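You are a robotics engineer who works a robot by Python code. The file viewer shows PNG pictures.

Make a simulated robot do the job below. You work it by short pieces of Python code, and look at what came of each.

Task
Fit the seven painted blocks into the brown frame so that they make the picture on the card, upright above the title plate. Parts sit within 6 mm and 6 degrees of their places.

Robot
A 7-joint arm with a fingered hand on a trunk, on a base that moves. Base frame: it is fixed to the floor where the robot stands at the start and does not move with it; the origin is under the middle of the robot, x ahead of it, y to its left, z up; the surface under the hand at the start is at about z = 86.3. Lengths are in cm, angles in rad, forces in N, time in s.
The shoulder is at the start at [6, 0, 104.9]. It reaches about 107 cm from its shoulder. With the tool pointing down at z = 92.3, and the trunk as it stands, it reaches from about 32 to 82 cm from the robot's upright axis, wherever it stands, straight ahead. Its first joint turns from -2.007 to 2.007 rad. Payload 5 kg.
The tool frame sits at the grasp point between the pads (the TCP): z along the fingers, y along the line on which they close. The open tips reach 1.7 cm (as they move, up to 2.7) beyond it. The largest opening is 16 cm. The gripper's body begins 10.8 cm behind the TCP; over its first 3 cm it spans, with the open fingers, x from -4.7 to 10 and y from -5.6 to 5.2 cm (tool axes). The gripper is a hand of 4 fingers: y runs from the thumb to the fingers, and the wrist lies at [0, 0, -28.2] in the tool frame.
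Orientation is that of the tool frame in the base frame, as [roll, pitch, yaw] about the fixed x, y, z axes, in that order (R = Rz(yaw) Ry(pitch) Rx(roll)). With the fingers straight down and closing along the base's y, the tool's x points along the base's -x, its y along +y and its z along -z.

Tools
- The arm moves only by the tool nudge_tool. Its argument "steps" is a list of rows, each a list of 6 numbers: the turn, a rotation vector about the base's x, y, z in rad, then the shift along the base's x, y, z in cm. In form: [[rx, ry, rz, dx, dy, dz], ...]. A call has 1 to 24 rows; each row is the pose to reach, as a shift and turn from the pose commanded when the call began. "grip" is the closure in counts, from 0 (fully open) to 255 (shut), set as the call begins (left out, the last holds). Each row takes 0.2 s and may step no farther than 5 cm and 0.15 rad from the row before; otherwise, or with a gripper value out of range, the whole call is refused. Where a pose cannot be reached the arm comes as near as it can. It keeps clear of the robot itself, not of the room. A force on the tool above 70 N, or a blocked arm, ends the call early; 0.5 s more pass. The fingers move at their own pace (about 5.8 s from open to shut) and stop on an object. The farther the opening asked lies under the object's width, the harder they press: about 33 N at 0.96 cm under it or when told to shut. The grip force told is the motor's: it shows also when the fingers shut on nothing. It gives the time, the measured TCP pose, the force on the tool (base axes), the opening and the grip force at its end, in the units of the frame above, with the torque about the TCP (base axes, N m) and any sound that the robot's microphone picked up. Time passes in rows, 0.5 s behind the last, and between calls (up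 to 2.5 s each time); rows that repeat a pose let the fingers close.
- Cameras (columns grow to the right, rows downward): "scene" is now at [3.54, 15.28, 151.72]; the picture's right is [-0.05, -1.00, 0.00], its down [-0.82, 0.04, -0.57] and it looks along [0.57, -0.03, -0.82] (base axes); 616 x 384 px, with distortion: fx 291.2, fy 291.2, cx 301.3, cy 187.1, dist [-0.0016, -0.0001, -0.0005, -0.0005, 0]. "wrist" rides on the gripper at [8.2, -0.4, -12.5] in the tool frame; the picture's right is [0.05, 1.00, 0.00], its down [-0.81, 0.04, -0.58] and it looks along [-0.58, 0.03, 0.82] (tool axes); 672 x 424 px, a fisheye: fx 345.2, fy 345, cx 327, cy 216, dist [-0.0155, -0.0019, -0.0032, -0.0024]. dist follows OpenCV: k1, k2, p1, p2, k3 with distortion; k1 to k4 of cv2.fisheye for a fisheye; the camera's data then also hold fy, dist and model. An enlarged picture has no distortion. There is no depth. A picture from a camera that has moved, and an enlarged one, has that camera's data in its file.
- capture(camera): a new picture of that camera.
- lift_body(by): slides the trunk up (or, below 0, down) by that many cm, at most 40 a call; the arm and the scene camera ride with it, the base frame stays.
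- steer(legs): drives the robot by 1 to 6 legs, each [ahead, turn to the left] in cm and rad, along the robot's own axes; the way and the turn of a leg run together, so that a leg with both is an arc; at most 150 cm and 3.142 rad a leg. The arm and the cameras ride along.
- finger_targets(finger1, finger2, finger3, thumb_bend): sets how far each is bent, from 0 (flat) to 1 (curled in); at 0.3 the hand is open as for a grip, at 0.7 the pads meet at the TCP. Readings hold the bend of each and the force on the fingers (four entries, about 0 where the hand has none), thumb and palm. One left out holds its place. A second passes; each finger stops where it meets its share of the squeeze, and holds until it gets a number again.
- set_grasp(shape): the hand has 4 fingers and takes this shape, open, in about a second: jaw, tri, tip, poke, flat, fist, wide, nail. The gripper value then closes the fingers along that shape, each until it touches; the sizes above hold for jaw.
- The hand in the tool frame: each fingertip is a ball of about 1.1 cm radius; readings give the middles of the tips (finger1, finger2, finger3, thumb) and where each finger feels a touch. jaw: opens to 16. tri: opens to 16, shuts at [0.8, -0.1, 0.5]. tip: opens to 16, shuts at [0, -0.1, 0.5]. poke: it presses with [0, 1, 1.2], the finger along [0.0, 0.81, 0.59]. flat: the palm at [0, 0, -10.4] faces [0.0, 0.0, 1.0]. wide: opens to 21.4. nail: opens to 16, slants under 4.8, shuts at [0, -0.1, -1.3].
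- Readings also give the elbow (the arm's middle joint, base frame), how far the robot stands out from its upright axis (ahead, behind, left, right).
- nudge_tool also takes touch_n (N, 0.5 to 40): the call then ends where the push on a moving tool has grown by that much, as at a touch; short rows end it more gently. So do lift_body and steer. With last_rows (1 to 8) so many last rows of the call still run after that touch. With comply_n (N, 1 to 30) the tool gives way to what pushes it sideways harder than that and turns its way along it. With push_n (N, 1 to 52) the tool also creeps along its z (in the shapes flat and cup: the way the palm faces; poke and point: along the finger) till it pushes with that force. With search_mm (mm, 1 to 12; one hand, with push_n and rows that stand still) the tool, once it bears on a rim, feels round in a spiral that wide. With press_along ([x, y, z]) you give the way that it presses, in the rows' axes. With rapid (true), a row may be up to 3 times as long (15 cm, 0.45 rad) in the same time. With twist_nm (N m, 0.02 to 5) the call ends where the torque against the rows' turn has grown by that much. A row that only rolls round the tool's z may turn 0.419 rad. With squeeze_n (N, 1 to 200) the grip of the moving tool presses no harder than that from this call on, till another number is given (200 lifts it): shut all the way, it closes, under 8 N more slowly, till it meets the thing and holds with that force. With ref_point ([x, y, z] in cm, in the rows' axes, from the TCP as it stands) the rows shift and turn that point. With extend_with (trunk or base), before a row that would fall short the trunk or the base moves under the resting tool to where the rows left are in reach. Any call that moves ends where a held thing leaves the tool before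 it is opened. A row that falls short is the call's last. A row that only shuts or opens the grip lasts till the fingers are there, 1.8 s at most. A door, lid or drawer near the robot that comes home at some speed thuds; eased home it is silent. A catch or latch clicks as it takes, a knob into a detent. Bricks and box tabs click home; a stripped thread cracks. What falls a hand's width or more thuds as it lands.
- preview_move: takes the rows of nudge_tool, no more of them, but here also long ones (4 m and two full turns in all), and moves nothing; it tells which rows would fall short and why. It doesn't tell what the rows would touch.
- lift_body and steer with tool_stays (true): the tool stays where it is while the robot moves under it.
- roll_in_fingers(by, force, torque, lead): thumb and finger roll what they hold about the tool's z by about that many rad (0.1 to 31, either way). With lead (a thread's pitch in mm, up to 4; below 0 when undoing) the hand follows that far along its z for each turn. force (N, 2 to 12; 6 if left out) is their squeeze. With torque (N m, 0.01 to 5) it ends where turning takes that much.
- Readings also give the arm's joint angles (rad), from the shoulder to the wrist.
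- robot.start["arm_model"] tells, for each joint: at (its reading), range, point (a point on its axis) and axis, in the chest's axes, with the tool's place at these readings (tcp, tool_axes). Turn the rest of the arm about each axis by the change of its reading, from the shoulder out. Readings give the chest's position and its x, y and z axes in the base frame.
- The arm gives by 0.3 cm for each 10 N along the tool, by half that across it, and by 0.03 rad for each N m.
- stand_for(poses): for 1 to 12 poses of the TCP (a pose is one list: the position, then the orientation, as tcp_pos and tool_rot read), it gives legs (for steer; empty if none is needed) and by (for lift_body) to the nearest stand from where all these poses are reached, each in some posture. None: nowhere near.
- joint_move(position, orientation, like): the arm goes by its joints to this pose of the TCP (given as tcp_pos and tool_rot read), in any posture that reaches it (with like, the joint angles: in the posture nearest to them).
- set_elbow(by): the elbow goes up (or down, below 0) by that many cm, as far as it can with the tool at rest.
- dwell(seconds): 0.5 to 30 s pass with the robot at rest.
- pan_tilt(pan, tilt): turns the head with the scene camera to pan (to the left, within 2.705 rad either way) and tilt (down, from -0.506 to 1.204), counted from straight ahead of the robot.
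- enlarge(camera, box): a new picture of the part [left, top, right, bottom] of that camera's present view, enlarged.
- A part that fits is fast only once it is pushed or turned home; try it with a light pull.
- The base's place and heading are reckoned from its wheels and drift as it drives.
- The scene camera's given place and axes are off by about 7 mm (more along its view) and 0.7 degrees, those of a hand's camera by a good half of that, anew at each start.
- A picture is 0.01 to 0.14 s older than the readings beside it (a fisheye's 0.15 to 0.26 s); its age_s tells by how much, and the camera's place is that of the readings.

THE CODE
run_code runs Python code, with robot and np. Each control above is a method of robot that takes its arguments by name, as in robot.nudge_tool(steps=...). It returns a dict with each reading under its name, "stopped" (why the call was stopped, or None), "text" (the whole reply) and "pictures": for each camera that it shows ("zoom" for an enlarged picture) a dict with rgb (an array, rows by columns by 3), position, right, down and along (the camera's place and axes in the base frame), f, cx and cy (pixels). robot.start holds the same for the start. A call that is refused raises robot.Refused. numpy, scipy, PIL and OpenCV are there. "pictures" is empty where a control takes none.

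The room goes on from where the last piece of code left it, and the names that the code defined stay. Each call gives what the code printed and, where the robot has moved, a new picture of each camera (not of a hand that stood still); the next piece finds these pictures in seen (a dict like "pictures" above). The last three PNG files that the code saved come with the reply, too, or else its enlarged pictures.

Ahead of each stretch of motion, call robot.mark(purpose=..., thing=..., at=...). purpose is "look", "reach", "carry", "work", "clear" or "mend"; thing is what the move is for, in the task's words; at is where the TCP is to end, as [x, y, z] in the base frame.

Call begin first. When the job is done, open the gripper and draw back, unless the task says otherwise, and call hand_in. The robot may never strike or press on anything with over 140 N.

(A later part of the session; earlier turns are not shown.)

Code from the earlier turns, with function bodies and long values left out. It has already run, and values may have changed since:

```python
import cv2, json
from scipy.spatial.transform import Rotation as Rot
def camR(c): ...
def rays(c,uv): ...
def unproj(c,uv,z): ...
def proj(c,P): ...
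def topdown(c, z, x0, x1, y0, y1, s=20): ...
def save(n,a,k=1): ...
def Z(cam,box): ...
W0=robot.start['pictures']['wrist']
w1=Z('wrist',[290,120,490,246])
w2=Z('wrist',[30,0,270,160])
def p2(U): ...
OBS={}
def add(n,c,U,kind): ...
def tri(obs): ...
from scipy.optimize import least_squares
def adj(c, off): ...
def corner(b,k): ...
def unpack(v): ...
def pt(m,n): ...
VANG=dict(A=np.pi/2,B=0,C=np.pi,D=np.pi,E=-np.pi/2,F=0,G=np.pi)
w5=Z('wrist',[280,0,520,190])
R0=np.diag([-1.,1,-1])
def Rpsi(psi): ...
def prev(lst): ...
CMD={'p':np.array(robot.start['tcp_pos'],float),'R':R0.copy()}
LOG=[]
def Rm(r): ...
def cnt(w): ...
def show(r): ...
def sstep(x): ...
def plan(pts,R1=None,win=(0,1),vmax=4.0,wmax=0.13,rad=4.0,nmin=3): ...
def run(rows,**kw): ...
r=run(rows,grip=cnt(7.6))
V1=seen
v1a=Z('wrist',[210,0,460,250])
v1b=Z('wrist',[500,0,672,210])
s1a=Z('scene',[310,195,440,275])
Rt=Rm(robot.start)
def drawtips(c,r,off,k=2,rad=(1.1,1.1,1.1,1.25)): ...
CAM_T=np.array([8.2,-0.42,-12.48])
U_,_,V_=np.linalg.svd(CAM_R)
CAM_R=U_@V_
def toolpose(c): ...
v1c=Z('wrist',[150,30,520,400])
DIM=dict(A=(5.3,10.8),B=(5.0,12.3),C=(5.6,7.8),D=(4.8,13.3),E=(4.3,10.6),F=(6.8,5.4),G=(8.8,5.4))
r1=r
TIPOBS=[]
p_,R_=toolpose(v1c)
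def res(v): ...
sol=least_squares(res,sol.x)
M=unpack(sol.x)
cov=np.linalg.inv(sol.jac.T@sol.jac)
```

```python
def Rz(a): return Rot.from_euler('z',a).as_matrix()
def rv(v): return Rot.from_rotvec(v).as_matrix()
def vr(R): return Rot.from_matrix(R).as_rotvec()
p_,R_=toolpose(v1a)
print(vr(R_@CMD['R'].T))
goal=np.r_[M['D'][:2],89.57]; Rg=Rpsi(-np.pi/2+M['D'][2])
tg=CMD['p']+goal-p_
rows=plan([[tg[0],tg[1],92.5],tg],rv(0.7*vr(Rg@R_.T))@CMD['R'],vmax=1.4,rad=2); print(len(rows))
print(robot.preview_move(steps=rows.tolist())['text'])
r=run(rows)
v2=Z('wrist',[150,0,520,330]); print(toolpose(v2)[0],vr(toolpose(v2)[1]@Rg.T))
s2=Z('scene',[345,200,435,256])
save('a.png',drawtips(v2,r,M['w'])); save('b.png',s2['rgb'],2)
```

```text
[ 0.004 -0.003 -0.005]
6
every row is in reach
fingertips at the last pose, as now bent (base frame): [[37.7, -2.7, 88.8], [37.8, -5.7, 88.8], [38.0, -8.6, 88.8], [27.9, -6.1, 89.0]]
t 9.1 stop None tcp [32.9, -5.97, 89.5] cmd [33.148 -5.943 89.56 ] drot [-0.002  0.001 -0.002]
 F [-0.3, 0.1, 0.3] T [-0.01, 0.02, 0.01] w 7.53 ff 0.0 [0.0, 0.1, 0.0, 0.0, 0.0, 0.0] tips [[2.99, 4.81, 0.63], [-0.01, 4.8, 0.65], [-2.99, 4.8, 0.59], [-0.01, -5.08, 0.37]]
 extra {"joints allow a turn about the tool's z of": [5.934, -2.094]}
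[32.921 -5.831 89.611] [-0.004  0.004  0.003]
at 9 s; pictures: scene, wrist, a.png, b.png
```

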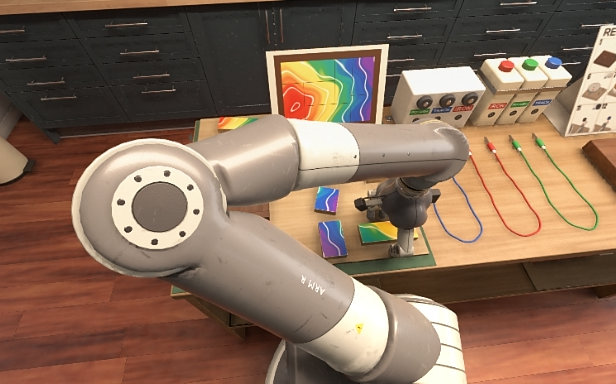

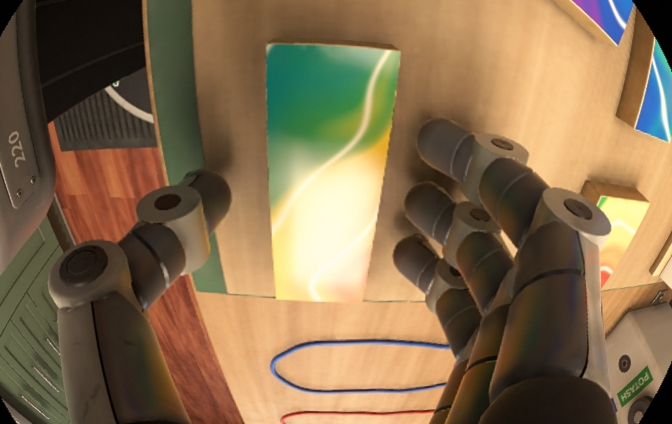

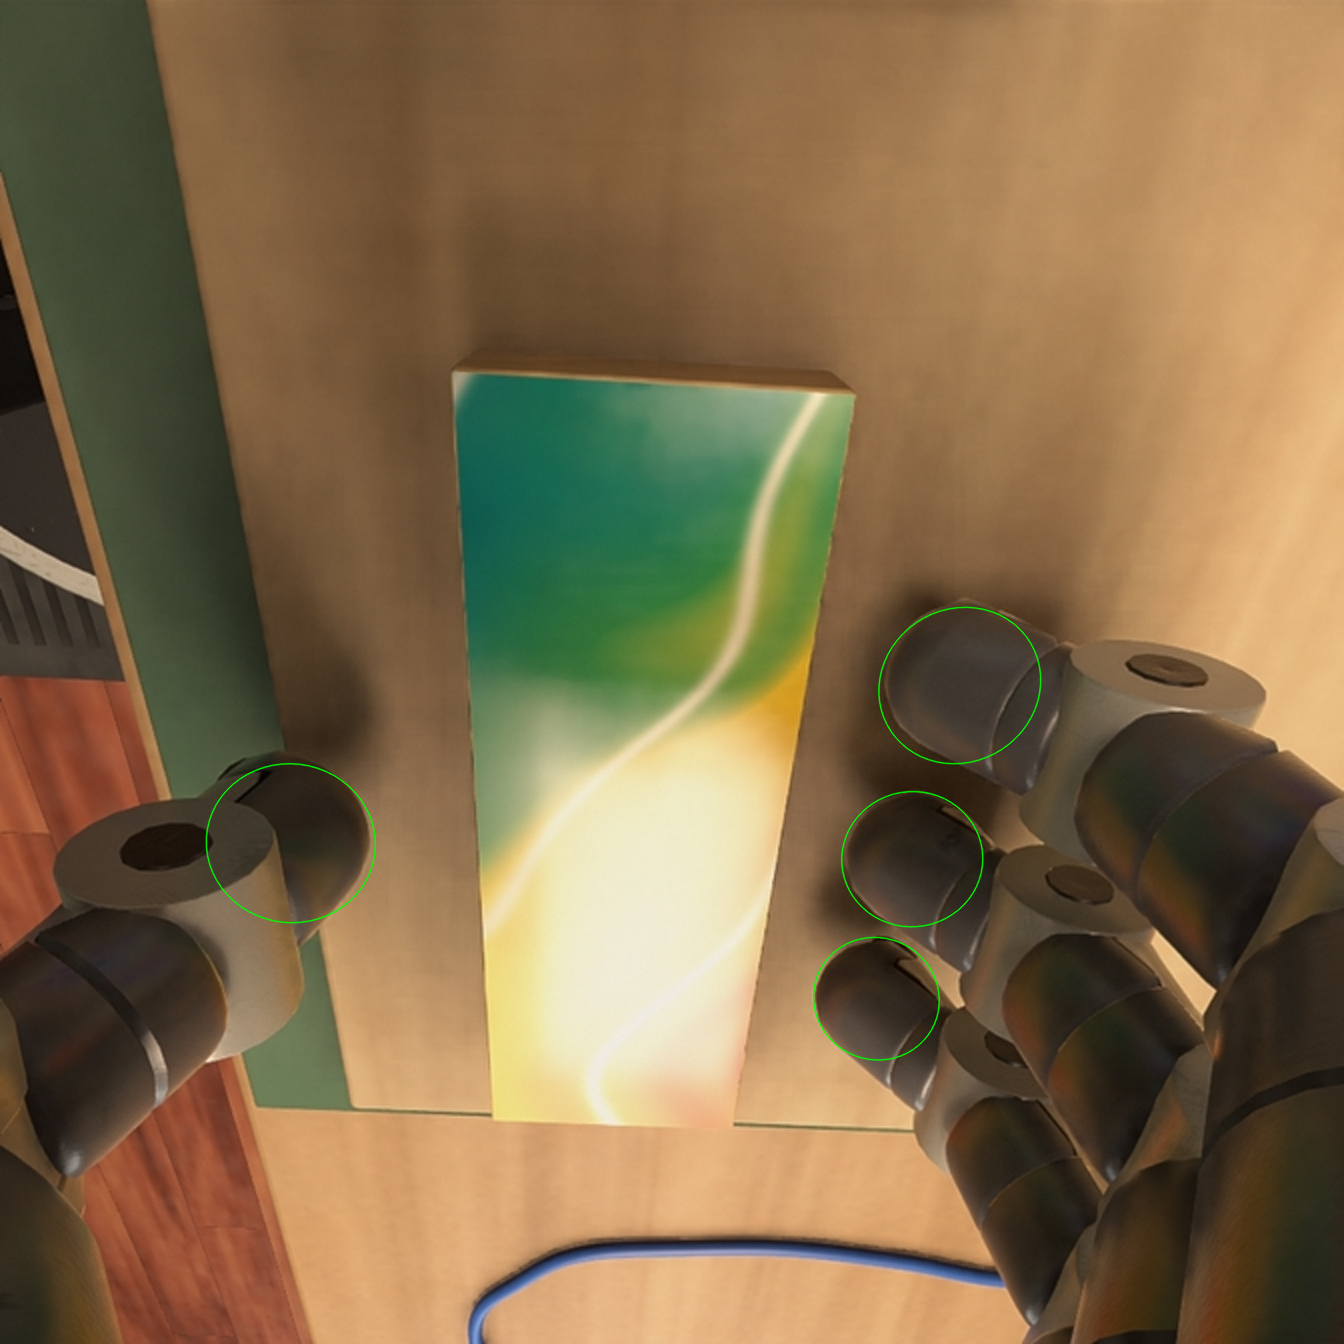

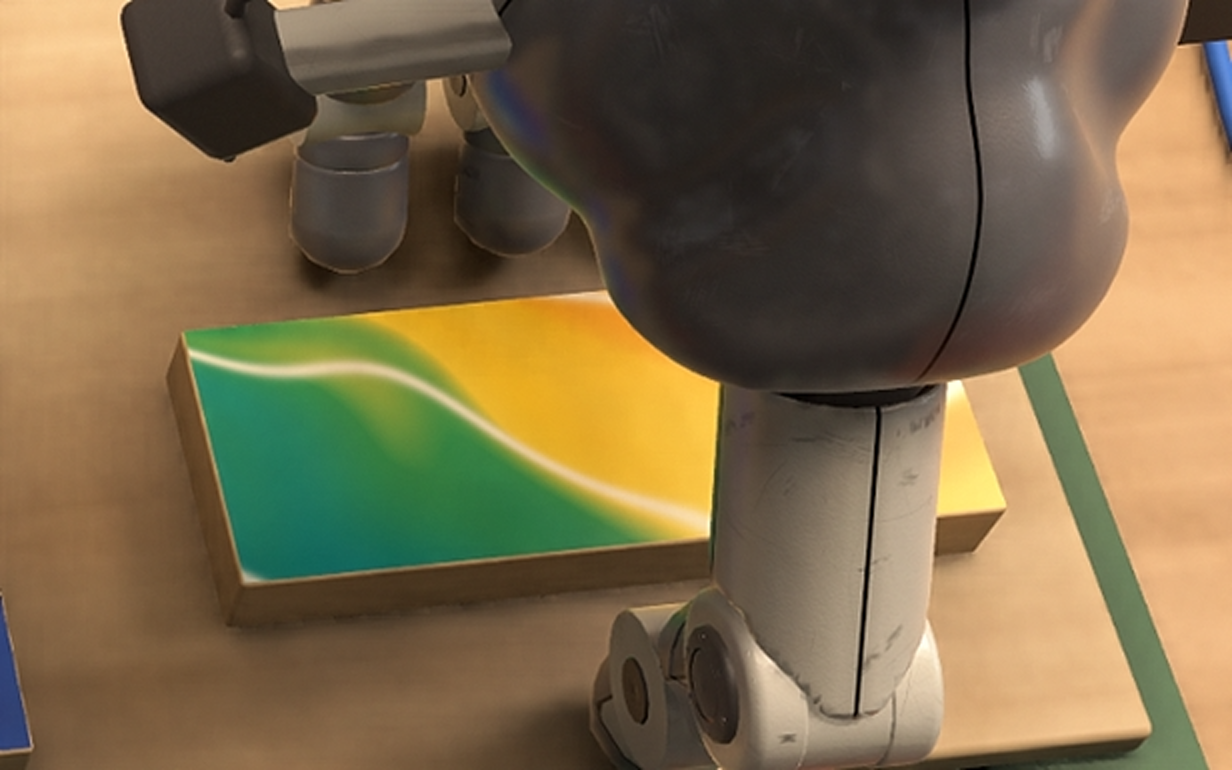

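```python
from scipy.ndimage import map_coordinates, gaussian_filter
H=1.7
def box_edges(d,z=0):
    c=[np.array([sx*d[0]/2,sy*d[1]/2,z]) for sx,sy in [(1,1),(1,-1),(-1,-1),(-1,1)]]
    return [(c[i],c[(i+1)%4]) for i in range(4)]
def hand_caps(c,r):
    p,R=toolpose(c); caps=[]
    for i,t in enumerate(r['fingertips']):
        t=np.array(t); s=-1 if i==3 else 1; ra=1.45 if i==3 else 1.3
        a=np.interp(abs(t[1]),[1,5,9,12.5],[0.95,0.55,0.1,-0.5])
        j=t+3.2*np.array([0,s*np.sin(a),-np.cos(a)]); k=np.array([t[0],j[1]-s*0.5,j[2]-3.3]); b=np.array([t[0],s*3.5,-10.5])
        caps+=[(p+R@t,p+R@j,ra),(p+R@j,p+R@k,ra+.5),(p+R@k,p+R@b,ra+.5)]
    return caps
def occluded(C,P,caps=(),boxes=()):
    occ=np.zeros(len(P),bool); D=P-C; L=np.linalg.norm(D,axis=1); Dn=D/L[:,None]
    for a,b,ra in caps:
        for t in np.linspace(0,1,8):
            q=a+(b-a)*t-C; s=Dn@q; occ|=(np.linalg.norm(q-Dn*np.clip(s,0,L)[:,None],axis=1)<ra)
    for (p,R),d,hh in boxes:
        o=R.T@(C-p); dd=D@R; lo=np.array([-d[0]/2-.05,-d[1]/2-.05,-hh]); hi=np.array([d[0]/2+.05,d[1]/2+.05,0.05])
        t1=(lo-o)/(dd+1e-12); t2=(hi-o)/(dd+1e-12); tn=np.minimum(t1,t2).max(1); tf=np.maximum(t1,t2).min(1)
        occ|=(tn<tf)&(tn<0.999)&(tf>0)
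    return occ
def find_edges(c,pose,edges,w,caps=(),boxes=(),step=0.15,thr=5,trim=0.25):
    # c is an adjusted camera; returns local points, measured pixels, normals
    if '_g' not in c: c['_g']=np.stack([gaussian_filter(c['rgb'][...,k].astype(float),0.8) for k in range(3)])
    p,R=pose; out=[]; Hh,Ww=c['rgb'].shape[:2]
    for ei,(a,b) in enumerate(edges):
        L=np.linalg.norm(b-a); ts=np.arange(trim,L-trim,step)/L; Pl=a+(b-a)*ts[:,None]; P=Pl@R.T+p
        ok=((P-c['position'])@c['along']>1)&~occluded(c['position'],P,caps,boxes)
        uv=proj(c,P); tg=proj(c,P+0.01*(R@(b-a))/L)-uv; tg/=np.linalg.norm(tg,axis=1)[:,None]; nr=np.c_[-tg[:,1],tg[:,0]]
        ok&=(uv[:,0]>w+3)&(uv[:,0]<Ww-w-3)&(uv[:,1]>w+3)&(uv[:,1]<Hh-w-3)
        s=np.arange(-w-.5,w+.51,0.25)
        for i in np.where(ok)[0]:
            q=uv[i]+s[:,None,None]*nr[i]+np.array([-1.5,0,1.5])[None,:,None]*tg[i]
            v=np.stack([map_coordinates(c['_g'][k],[q[...,1],q[...,0]],order=1).mean(1) for k in range(3)],1)
            g=np.linalg.norm(v[4:]-v[:-4],axis=1); j=g.argmax()
            if g[j]>thr and 0<j<len(g)-1: out.append(np.r_[Pl[i],uv[i]+s[j+2]*nr[i],nr[i],ei])
    return np.array(out).reshape(-1,8)
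def fit_pose(cams,pose,edges,caps=(),boxes=(),sig=(0.05,0.05,0.05,1,1,1),ws=(12,5,2.5),verbose=True,thr=5):
    p0,R0_=pose; x=np.zeros(6); f=lambda x:(p0+x[3:],rv(x[:3])@R0_)
    for w in ws:
        E=[find_edges(c,f(x),edges,w,caps,boxes,thr=thr) for c in cams]
        def rs(x):
            p,R=f(x); e=np.concatenate([((proj(c,e[:,:3]@R.T+p)-e[:,3:5])*e[:,5:7]).sum(1) for c,e in zip(cams,E) if len(e)])
            k=max(0.7,w/6); e=np.sign(e)*k*np.sqrt(np.log1p((e/k)**2))
            return np.r_[e/2.5,x/np.array(sig)]
        so=least_squares(rs,x,x_scale=[.01,.01,.01,.1,.1,.1]); x=so.x
    if verbose: print('  fit n',[len(e) for e in E],'rms px %.2f'%(2.5*np.sqrt(np.mean(so.fun[:-6]**2))),'d',x,'sd',np.sqrt(np.diag(np.linalg.inv(so.jac.T@so.jac))))
    return f(x),E
def overlay(c,items,E=None,k=2):
    im=cv2.resize(c['rgb'],None,fx=k,fy=k,interpolation=cv2.INTER_CUBIC)
    for (p,R),edges,col in items:
        for a,b in edges:
            P=(a+(b-a)*np.linspace(0,1,30)[:,None])@R.T+p; P=P[(P-c['position'])@c['along']>1]
            if len(P)>1: cv2.polylines(im,[np.int32(((proj(c,P)+.5)*k-.5)*16)],False,col,1,cv2.LINE_AA,4)
    if E is not None:
        for e in E: cv2.circle(im,tuple(np.int32(np.round((e[3:5]+.5)*k-.5)).tolist()),1,(255,0,255),-1)
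    return im
ZT=M['zt']
POSE={n:(np.r_[M[n][:2],ZT+H],Rz(M[n][2])) for n in DIM}
OW=M['w'].copy(); OS=M['s'].copy()
def inhand(c,pose):
    p,R=toolpose(c); return R.T@(pose[0]-p),R.T@pose[1]
ca=adj(v2,OW)
ps,E=fit_pose([ca],POSE['D'],box_edges(DIM['D']),hand_caps(v2,r))
print(inhand(v2,ps))
save('a.png',overlay(ca,[(ps,box_edges(DIM['D'])+box_edges(DIM['D'],-H),(0,255,255))],E[0]))
```

```text
fit n [224] rms px 0.35 d [-0.005  0.003 -0.001  0.176  0.067 -0.324] sd [0.005 0.022 0.002 0.012 0.016 0.03 ]
(array([0.046, 0.201, 0.547]), array([[-0.004,  1.   ,  0.001],
       [ 1.   ,  0.004, -0.001],
       [-0.001,  0.001, -1.   ]]))
at 9 s; pictures: a.png
```

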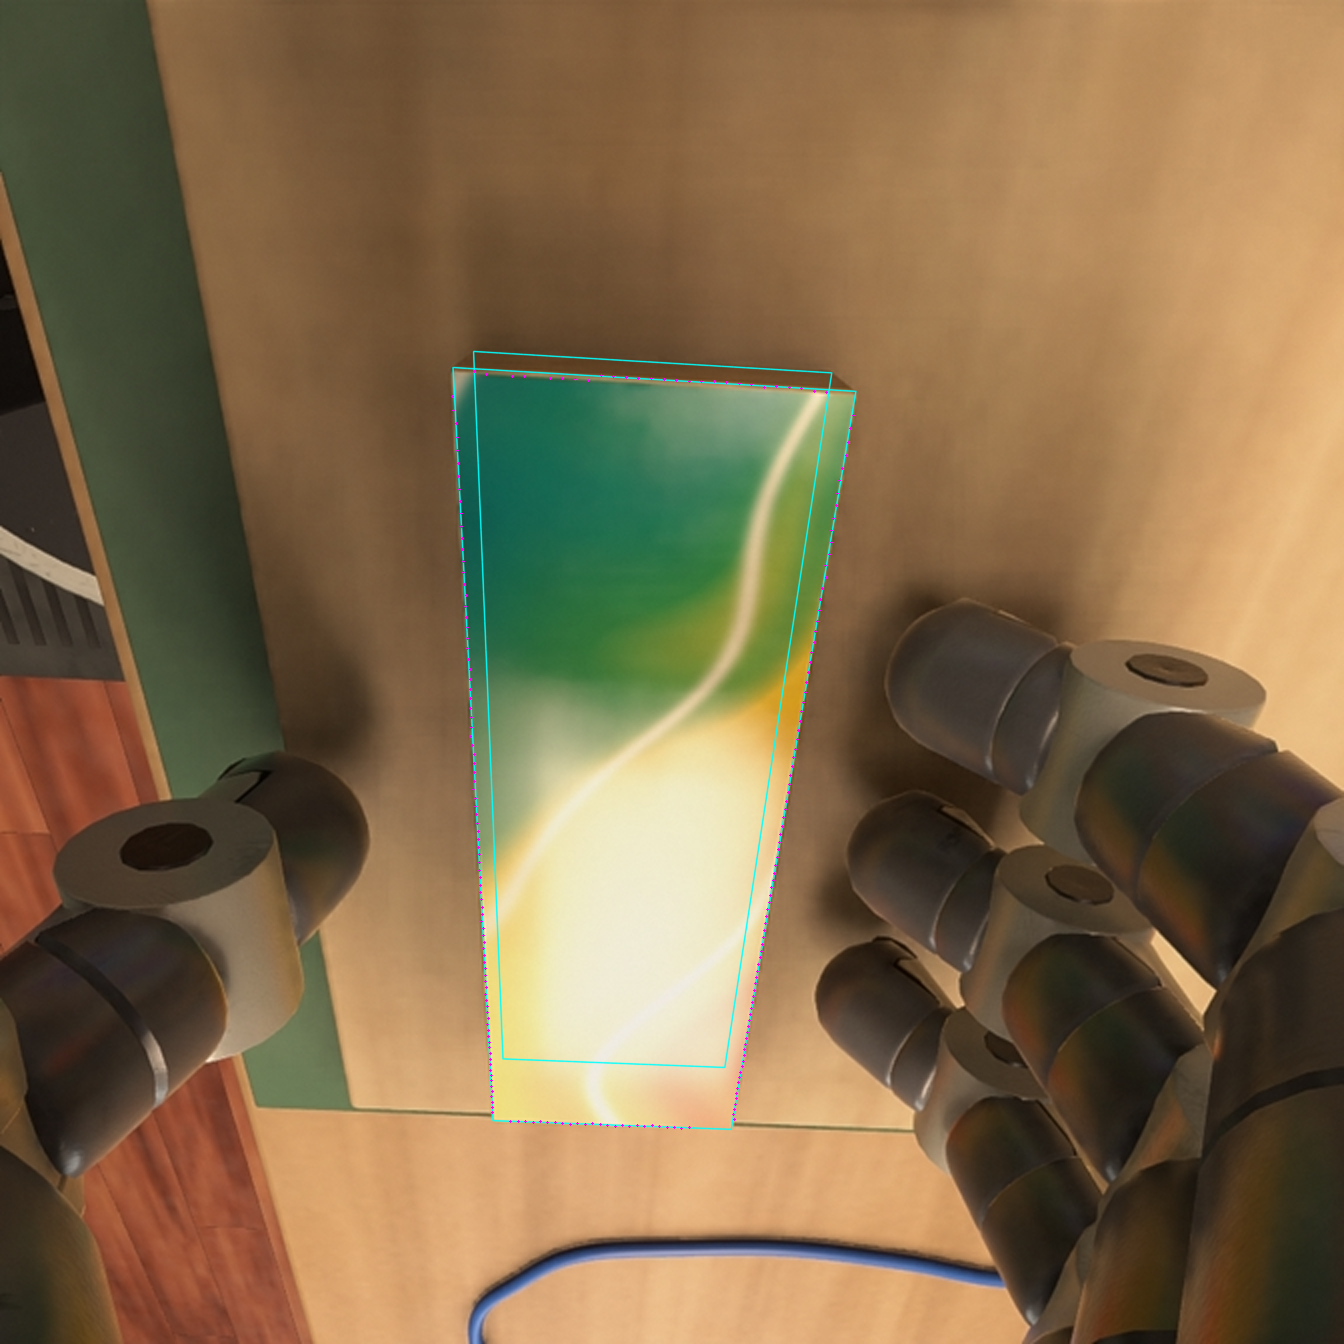

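```python
for c,rr,ns in [(v1a,r1,'D'),(v1c,r1,'D'),(V1['wrist'],r1,'D'),(v1b,r1,'FE'),(seen['wrist'],r,'D'),(w2,robot.start,'ACEF'),(w1,robot.start,'B')]:
    for n in ns:
        print(n,end=''); ps,E=fit_pose([adj(c,OW)],POSE[n],box_edges(DIM[n]),hand_caps(c,rr),sig=(.004,.004,.05,1,1,1),ws=(6,4,2.5))
v2b=Z('wrist',[150,0,520,330]); print(v2b['position'],v2['position'],v2b['along'],v2['along'],v2b['age_s'])
ps,E=fit_pose([adj(v2b,OW)],POSE['D'],box_edges(DIM['D']),hand_caps(v2,r))
cc=robot.capture(camera='wrist'); print(cc['text']); c=cc['pictures']['wrist']; print(c['position'],c['age_s'])
ps,E=fit_pose([adj(c,OW)],POSE['D'],box_edges(DIM['D']),hand_caps(v2,r),ws=(6,4,2.5))
```

```text
D  fit n [230] rms px 0.39 d [ 0.     0.    -0.002  0.     0.014  0.031] sd [0.003 0.004 0.001 0.006 0.011 0.027]
D  fit n [230] rms px 0.33 d [-0.    -0.    -0.002 -0.003  0.022  0.023] sd [0.004 0.004 0.002 0.008 0.015 0.038]
D  fit n [230] rms px 0.29 d [-0.     0.    -0.003 -0.03   0.053  0.042] sd [0.004 0.004 0.003 0.012 0.027 0.055]
F  fit n [150] rms px 0.41 d [-0.    -0.001 -0.001  0.028  0.043 -0.046] sd [0.004 0.004 0.004 0.033 0.018 0.046]
E  fit n [169] rms px 0.17 d [ 0.     0.    -0.003  0.086  0.028 -0.06 ] sd [0.003 0.003 0.004 0.042 0.02  0.04 ]
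D  fit n [226] rms px 0.34 d [-0.    -0.    -0.001  0.147  0.088 -0.314] sd [0.003 0.004 0.003 0.01  0.023 0.037]
A  fit n [168] rms px 0.22 d [-0.    -0.     0.    -0.488  0.566  1.54 ] sd [0.004 0.004 0.006 0.079 0.087 0.218]
C  fit n [160] rms px 0.16 d [-0.     0.     0.002 -0.014  0.167  0.224] sd [0.004 0.004 0.006 0.023 0.135 0.15 ]
E  fit n [188] rms px 0.30 d [ 0.001 -0.    -0.002 -0.044  0.092  0.233] sd [0.004 0.004 0.005 0.023 0.079 0.146]
F  fit n [150] rms px 0.22 d [-0.     0.     0.002  0.014  0.089  0.218] sd [0.004 0.004 0.007 0.021 0.064 0.13 ]
B  fit n [218] rms px 0.58 d [-0.002 -0.003  0.003  0.034  0.025 -0.06 ] sd [0.004 0.004 0.005 0.072 0.025 0.097]
[ 32.15   2.39 102.06] [ 32.15   2.39 102.06] [ 0.056 -0.578 -0.814] [ 0.056 -0.578 -0.814] 0.254
  fit n [225] rms px 0.36 d [-0.005  0.002 -0.001  0.176  0.064 -0.325] sd [0.005 0.022 0.002 0.012 0.017 0.03 ]
taken
[ 32.15   2.39 102.06] 0.254
  fit n [225] rms px 0.34 d [-0.002 -0.001 -0.001  0.147  0.09  -0.319] sd [0.007 0.031 0.003 0.017 0.023 0.044]
at 9 s; pictures: 034_zoom.png
```

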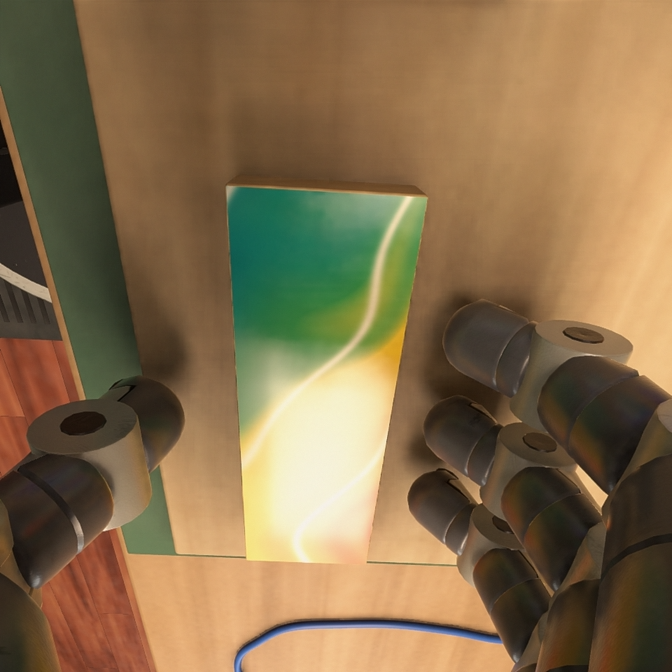

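```python
r=robot.dwell(seconds=0.5); show(r)
v2=Z('wrist',[150,0,520,330]); print(toolpose(v2)[0],vr(toolpose(v2)[1]@Rg.T))
ps,E=fit_pose([adj(v2,OW)],POSE['D'],box_edges(DIM['D']),hand_caps(v2,r)); print(inhand(v2,ps))
```

```text
t 9.6 stop None tcp [32.89, -5.96, 89.53] cmd [33.148 -5.943 89.56 ] drot [-0.002 -0.001 -0.002]
 F [0.5, -0.8, 0.5] T [-0.02, -0.03, -0.01] w 7.53 ff 0.0 [0.0, 0.0, 0.0, 0.0, 0.0, 0.0] tips [[2.99, 4.81, 0.63], [-0.01, 4.8, 0.65], [-2.99, 4.8, 0.59], [-0.01, -5.08, 0.37]]
 extra {'mean force': [0.18, -0.12, 0.24]}
[32.919 -5.828 89.637] [-0.005  0.002  0.004]
  fit n [223] rms px 0.36 d [-0.004  0.003 -0.001  0.222  0.126  0.07 ] sd [0.005 0.022 0.002 0.012 0.016 0.029]
(array([0.099, 0.251, 0.178]), array([[-0.004,  1.   , -0.001],
       [ 1.   ,  0.004,  0.001],
       [ 0.001, -0.001, -1.   ]]))
at 10 s; pictures: scene, wrist, 037_zoom.png
```

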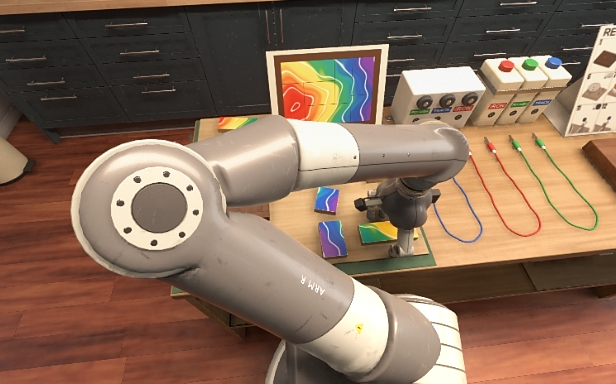

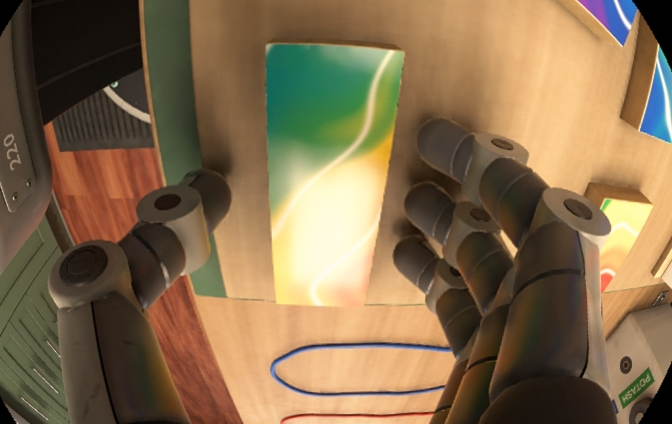

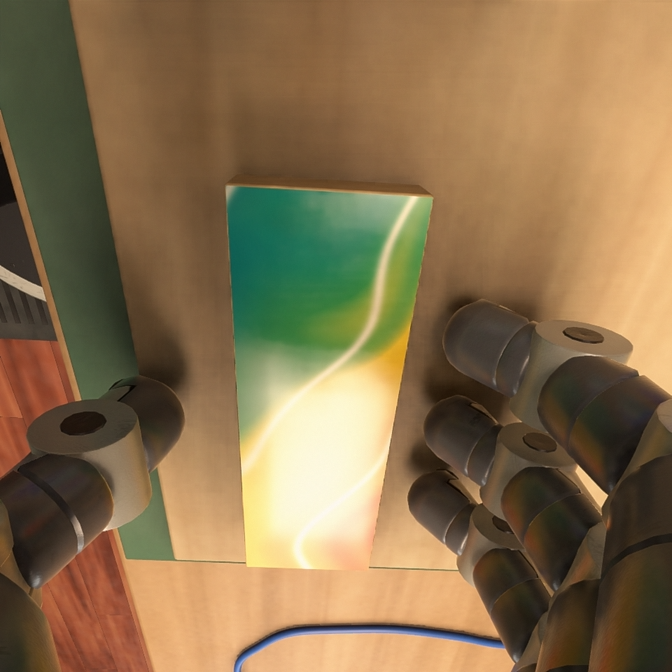

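```python
ST=[]  # settled stations for calibration
v2b=Z('wrist',[500,0,672,210])
ST.append(dict(r=r,cams=[v2,v2b],tag='D grasp'))
r=run([[0]*6]*2,grip=255,squeeze_n=10)
v3=Z('wrist',[150,0,520,330])
ps,E=fit_pose([adj(v3,OW)],ps,box_edges(DIM['D']),hand_caps(v3,r)); print(inhand(v3,ps))
save('a.png',drawtips(v3,r,OW))
```

```text
t 11.6 stop None tcp [32.88, -5.96, 89.52] cmd [33.148 -5.943 89.56 ] drot [-0.002 -0.001 -0.002]
 F [-0.3, 0.2, -1.0] T [-0.04, 0.02, -0.03] w 4.4 ff 9.7 [3.2, 3.1, 3.1, 0.1, 9.5, 0.1] tips [[3.04, 3.26, 0.57], [0.04, 3.21, 0.63], [-2.98, 3.2, 0.64], [-0.04, -3.63, 0.29]]
 extra {'mean force': [-0.03, 0.11, -0.04], 'touch': [[3.01, 2.31, 0.63], [0.03, 2.43, 0.61], [-3.07, 2.37, 0.6], [0.06, -2.49, 0.4]], "joints allow a turn about the tool's z of": [5.934, -2.094]}
  fit n [185] rms px 0.44 d [ 0.003  0.004 -0.003 -0.414 -0.009  0.027] sd [0.005 0.022 0.002 0.013 0.018 0.032]
(array([ 0.109, -0.154,  0.142]), array([[-0.007,  1.   , -0.004],
       [ 1.   ,  0.007,  0.004],
       [ 0.004, -0.004, -1.   ]]))
at 12 s; pictures: scene, wrist, a.png
```

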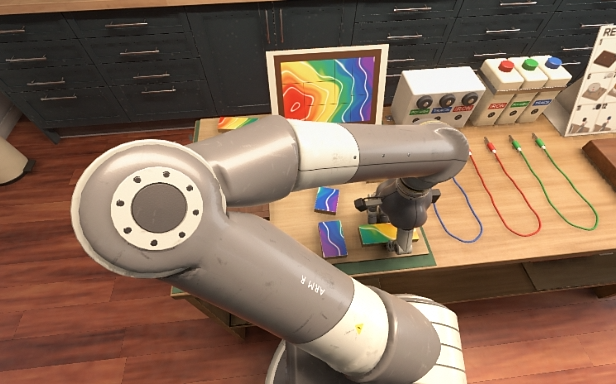

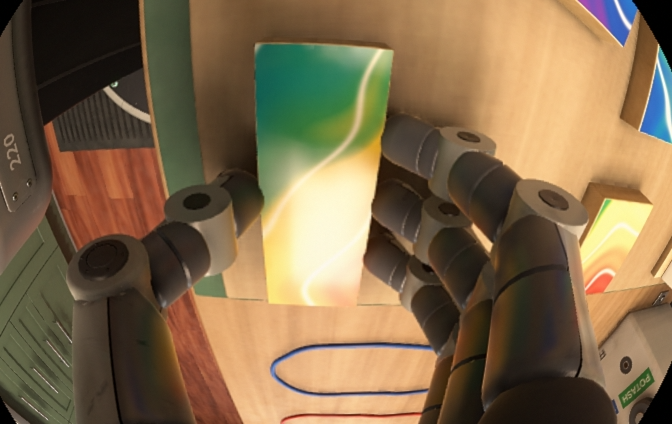

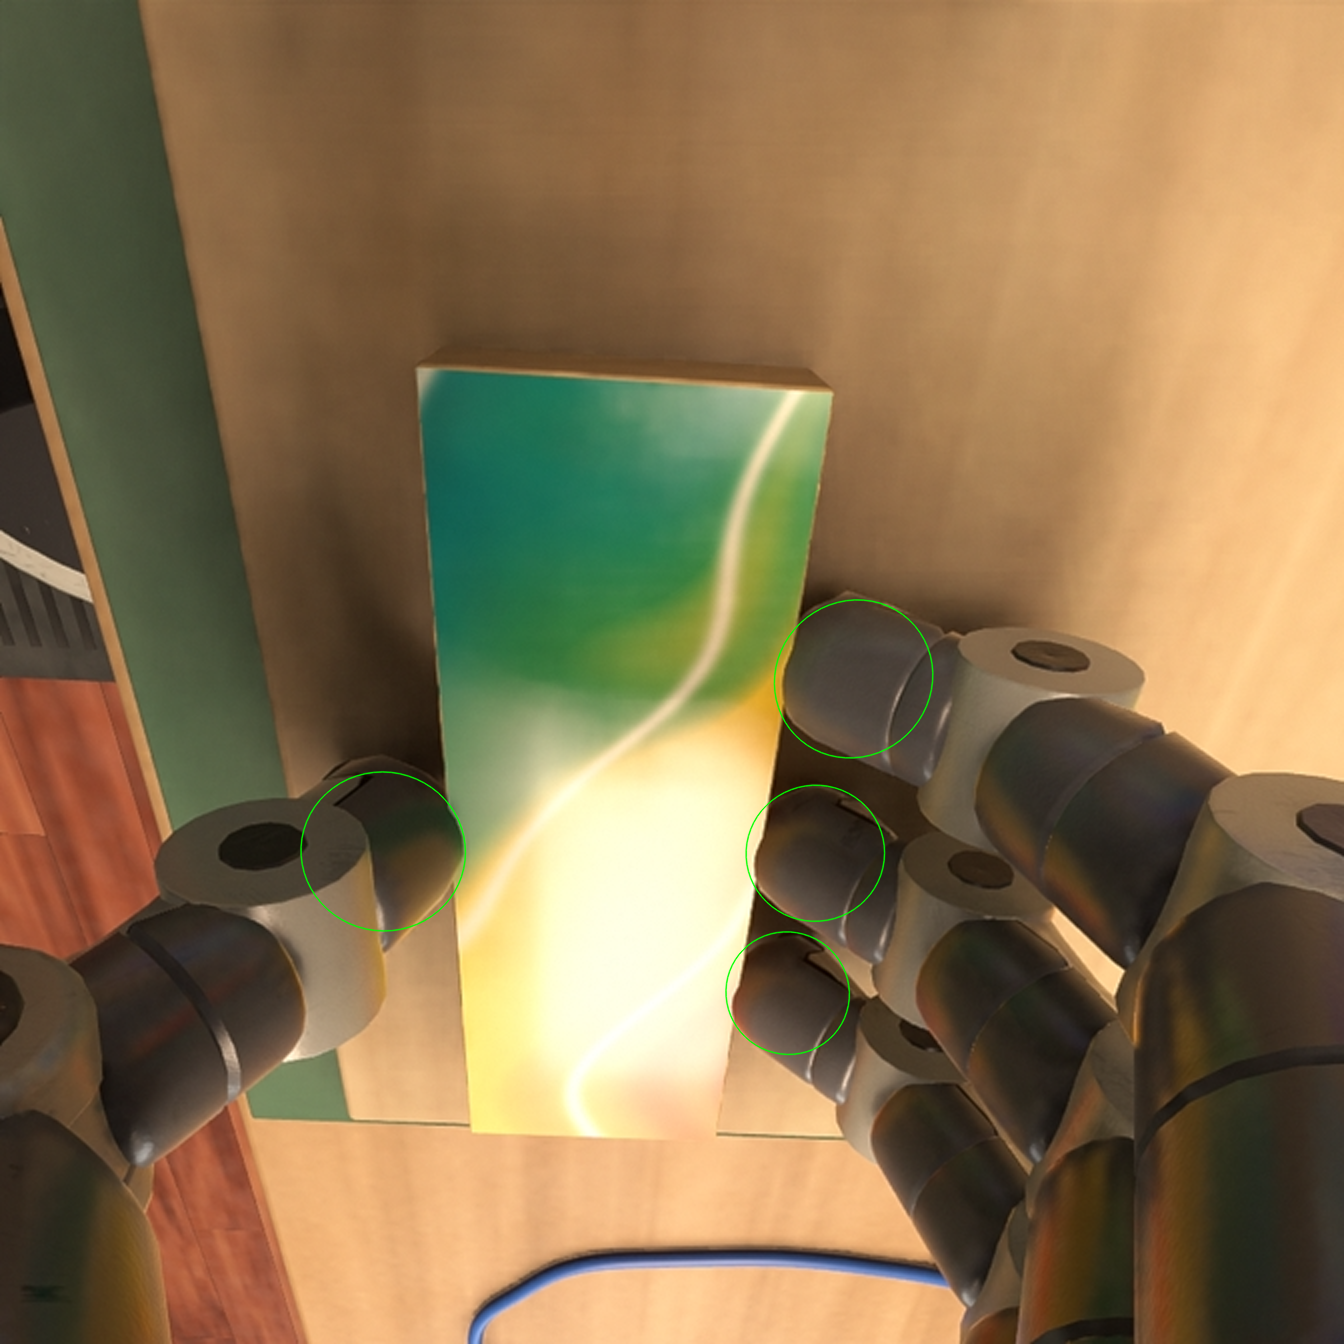

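```python
CELL=dict(A=(0,5.5,0,11),D=(0,13.5,11,16),B=(5.5,18,0,5.2),C=(5.5,13.5,5.2,11),E=(13.5,18,5.2,16),F=(18,23.6,0,7),G=(18,23.6,7,16))
RIM=0.62
FR=(np.r_[M['I'][:2],M['zf']],Rz(M['I'][2]))   # origin: middle of the frame at rim height
def nominal(n,dx=0,dy=0,dz=0):
    u0,u1,v0,v1=CELL[n]
    return np.array([11.8-(u0+u1)/2+dx,8-(v0+v1)/2+dy,H-RIM+dz]),Rz(-np.pi/2-VANG[n])
def mul(a,b): return a[0]+a[1]@b[0],a[1]@b[1]
def inv(a): return -a[1].T@a[0],a[1].T
def settle(rows,n=2): return np.vstack([rows]+[rows[-1:]]*n)
IH=inhand(v3,ps); IH0=IH
T=mul(mul(FR,nominal('D',dz=2.0)),inv(IH)); print(T[0],vr(T[1]@R0.T))
p=CMD['p']
rows=settle(plan([[p[0],p[1],95.5],[T[0][0],T[0][1],96.5],T[0]],T[1],win=(0.06,0.9),rad=5)); print(len(rows))
print(robot.preview_move(steps=rows.tolist())['text'])
robot.mark(purpose='carry',thing='green-yellow block',at=[float(T[0][0]),float(T[0][1]),float(T[0][2]-1.7)])
r=run(rows)
v4=Z('wrist',[150,0,520,330]); print(toolpose(v4)[0],vr(toolpose(v4)[1]@T[1].T))
ps,E=fit_pose([adj(v4,OW)],mul(toolpose(v4),IH),box_edges(DIM['D']),hand_caps(v4,r)); print(inhand(v4,ps))
FE_in=box_edges((23.6,16.0)); FE_out=box_edges((27.1,19.55))
save('a.png',overlay(adj(v4,OW),[(FR,FE_in+FE_out,(0,255,255))]))
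```

```text
[56.78  27.608 92.773] [ 0.004 -0.004  0.054]
22
every row is in reach
fingertips at the last pose, as now bent (base frame): [[53.5, 30.7, 92.0], [56.5, 30.9, 92.0], [59.5, 31.0, 92.0], [56.8, 24.1, 92.2]]
STOPPED clock: 12.9
tcp_pos: [34.19, -4.32, 94.6]
tool_rot: [3.14, 0.007, 1.744]
ft_force: [-0.2, -0.6, -0.1]
wrist_torque: [0.0, 0.04, 0.0]
gripper_width: 2.61
finger_force: 0.0
shape: jaw
bend: [0.64, 0.64, 0.64, 0.64]
finger forces: [0.0, 0.0, 0.0, 0.1, 0.0, 0.1]
fingertips: [[3.04, 2.3, 0.61], [-0.03, 2.25, 0.57], [-3.01, 2.3, 0.58], [0.02, -2.35, 0.41]]
joint angles: [-1.501, 0.874, -2.091, 2.491, 0.335, 1.517, -1.679]
elbow: [11.47, 27.98, 131.17]
joints allow a turn about the tool's z of: [5.934, -1.92]
trunk travel left (down, up): [-65.8, 33.2]
robot x, y, heading: [-0.1, 0.09, -0.005]
stands out: [42.1, 30.2, 36.6, 34.5]
chest position: [1.32, 0.0, 105.09]
chest axes: [[0.9999, 0.0, -0.0124], [0.0, 1.0, -0.0002], [0.0124, 0.0002, 0.9999]]
head pan, tilt: [-0.051, 0.956]
stopped in row 5: the held thing left the tool; the commanded pose is now the measured one
t 12.9 stop stopped in row 5: the held thing left the tool; the commanded pose is now the measured one tcp [34.19, -4.32, 94.6] cmd [34.19 -4.32 94.6 ] drot [-0.004 -0.    -1.451]
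 F [-0.2, -0.6, -0.1] T [0.0, 0.04, 0.0] w 2.61 ff 0.0 [0.0, 0.0, 0.0, 0.1, 0.0, 0.1] tips [[3.04, 2.3, 0.61], [-0.03, 2.25, 0.57], [-3.01, 2.3, 0.58], [0.02, -2.35, 0.41]]
 extra {"joints allow a turn about the tool's z of": [5.934, -1.92], 'stopped in row 5': 'the held thing left the tool; the commanded pose is now the measured one'}
[34.193 -4.334 94.688] [-0.005  0.002 -1.455]
  fit n [66] rms px 0.61 d [-0.013  0.011 -0.047 -0.095 -0.4   -0.336] sd [0.031 0.026 0.009 0.045 0.073 0.259]
(array([-0.267, -0.315,  0.48 ]), array([[-0.054,  0.999,  0.006],
       [ 0.998,  0.054,  0.018],
       [ 0.018,  0.007, -1.   ]]))
at 13 s; pictures: scene, wrist, a.png
```

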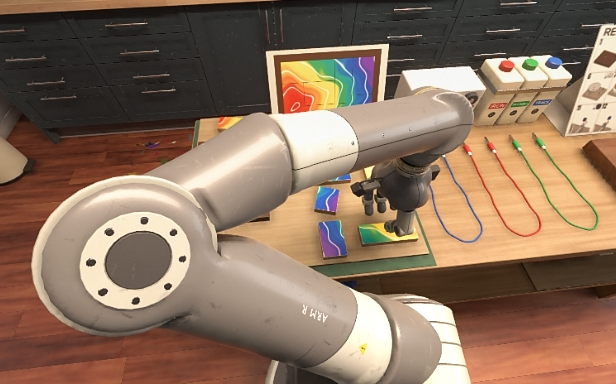

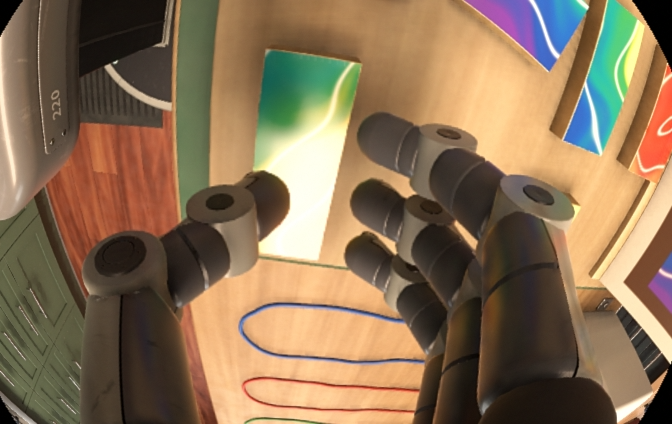

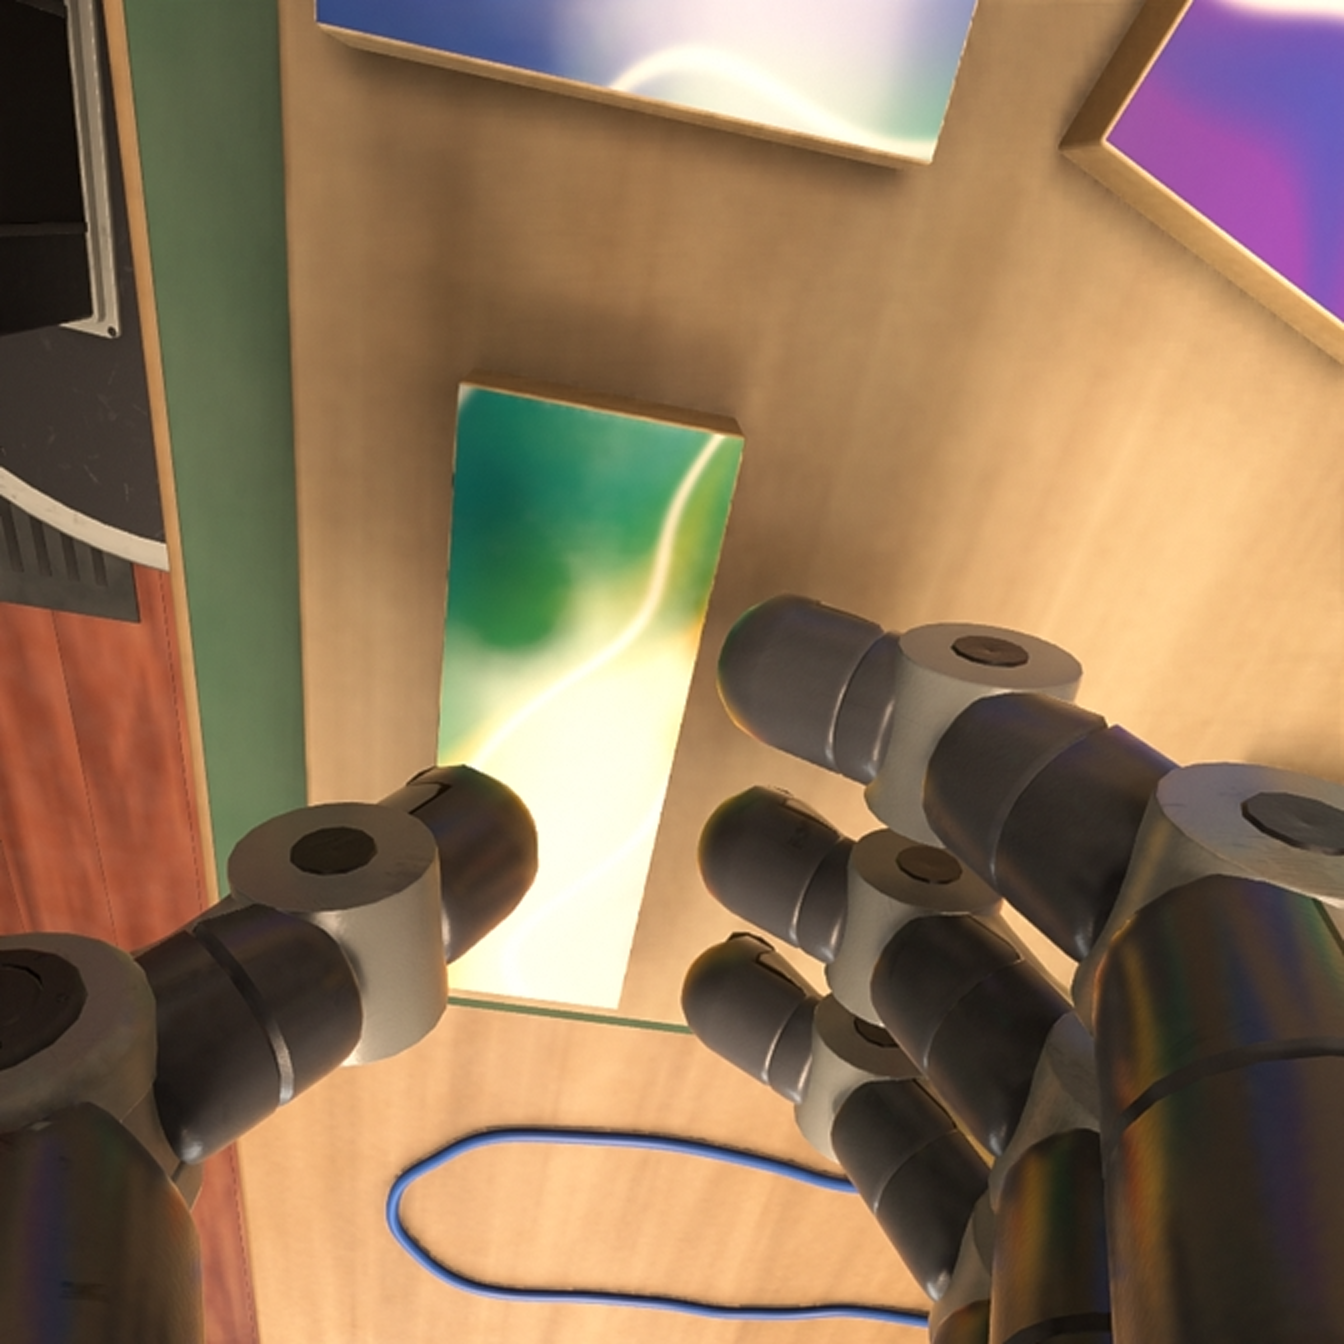

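```python
CMD['R']=rv(0.5*vr(toolpose(v4)[1]@Rm(r).T))@Rm(r)
r_v2=ST[0]['r']; r_v3=LOG[-2][0]
def tip_sil(c,rr,i,rad,off,w=8):
    ca=adj(c,off); p,R=toolpose(c); t=np.array(rr['fingertips'][i],float); s=-1 if i==3 else 1
    a=np.interp(abs(t[1]),[1,5,9],[0.95,0.7,0.3]); ax=R@np.array([0,-s*np.sin(a),np.cos(a)])
    P=p+R@t; d=P-ca['position']; L=np.linalg.norm(d); d/=L
    e1=ax-d*(ax@d); e1/=np.linalg.norm(e1); e2=np.cross(d,e1)
    g=gaussian_filter(c['rgb'].astype(float)[...,0],0.7); out=[]; uc=proj(ca,P)[0]
    for th in np.linspace(-1.1,1.1,15):
        uv=proj(ca,P+rad*(np.cos(th)*e1+np.sin(th)*e2))[0]; n=(uv-uc)/np.linalg.norm(uv-uc)
        if not(10<uv[0]<g.shape[1]-10 and 10<uv[1]<g.shape[0]-10): continue
        ss=np.arange(-w,w,.25); q=uv+ss[:,None]*n; v=map_coordinates(g,[q[:,1],q[:,0]],order=1); gg=v[4:]-v[:-4]; j=np.abs(gg).argmax()
        if abs(gg[j])>8: out.append(q[j+2])
    return np.array(out).reshape(-1,2)
SIL=[]; ims=[]
for c,rr,ii in [(v1a,r1,[0,1,3]),(v1c,r1,[0,1,2,3]),(w2,robot.start,[3]),(w5,robot.start,[0]),(w1,robot.start,[0,1]),(W0,robot.start,[0,1,2,3])]:
    im=cv2.resize(c['rgb'],None,fx=2,fy=2,interpolation=cv2.INTER_CUBIC)
    for i in ii:
        q=tip_sil(c,rr,i,1.15 if i==3 else 1.0,OW,w=4 if c is W0 else 9); SIL.append((c,rr,i,q))
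        for e in q: cv2.circle(im,tuple(np.int32(np.round((e+.5)*2-.5)).tolist()),2,(0,255,0),-1)
        if len(q):
            m=np.int32(q.mean(0)*2); pad=np.pad(im,((150,150),(150,150),(0,0))); ims.append(pad[m[1]:m[1]+300,m[0]:m[0]+300])
while len(ims)%4: ims.append(ims[0]*0)
save('a.png',np.vstack([np.hstack(ims[i:i+4]) for i in range(0,len(ims),4)]))
t1=Z('wrist',[330,90,450,210]); t2=Z('wrist',[200,150,320,270]); save('b.png',np.hstack([t2['rgb'],t1['rgb']]))
```

```text
at 14 s; pictures: a.png, b.png
```

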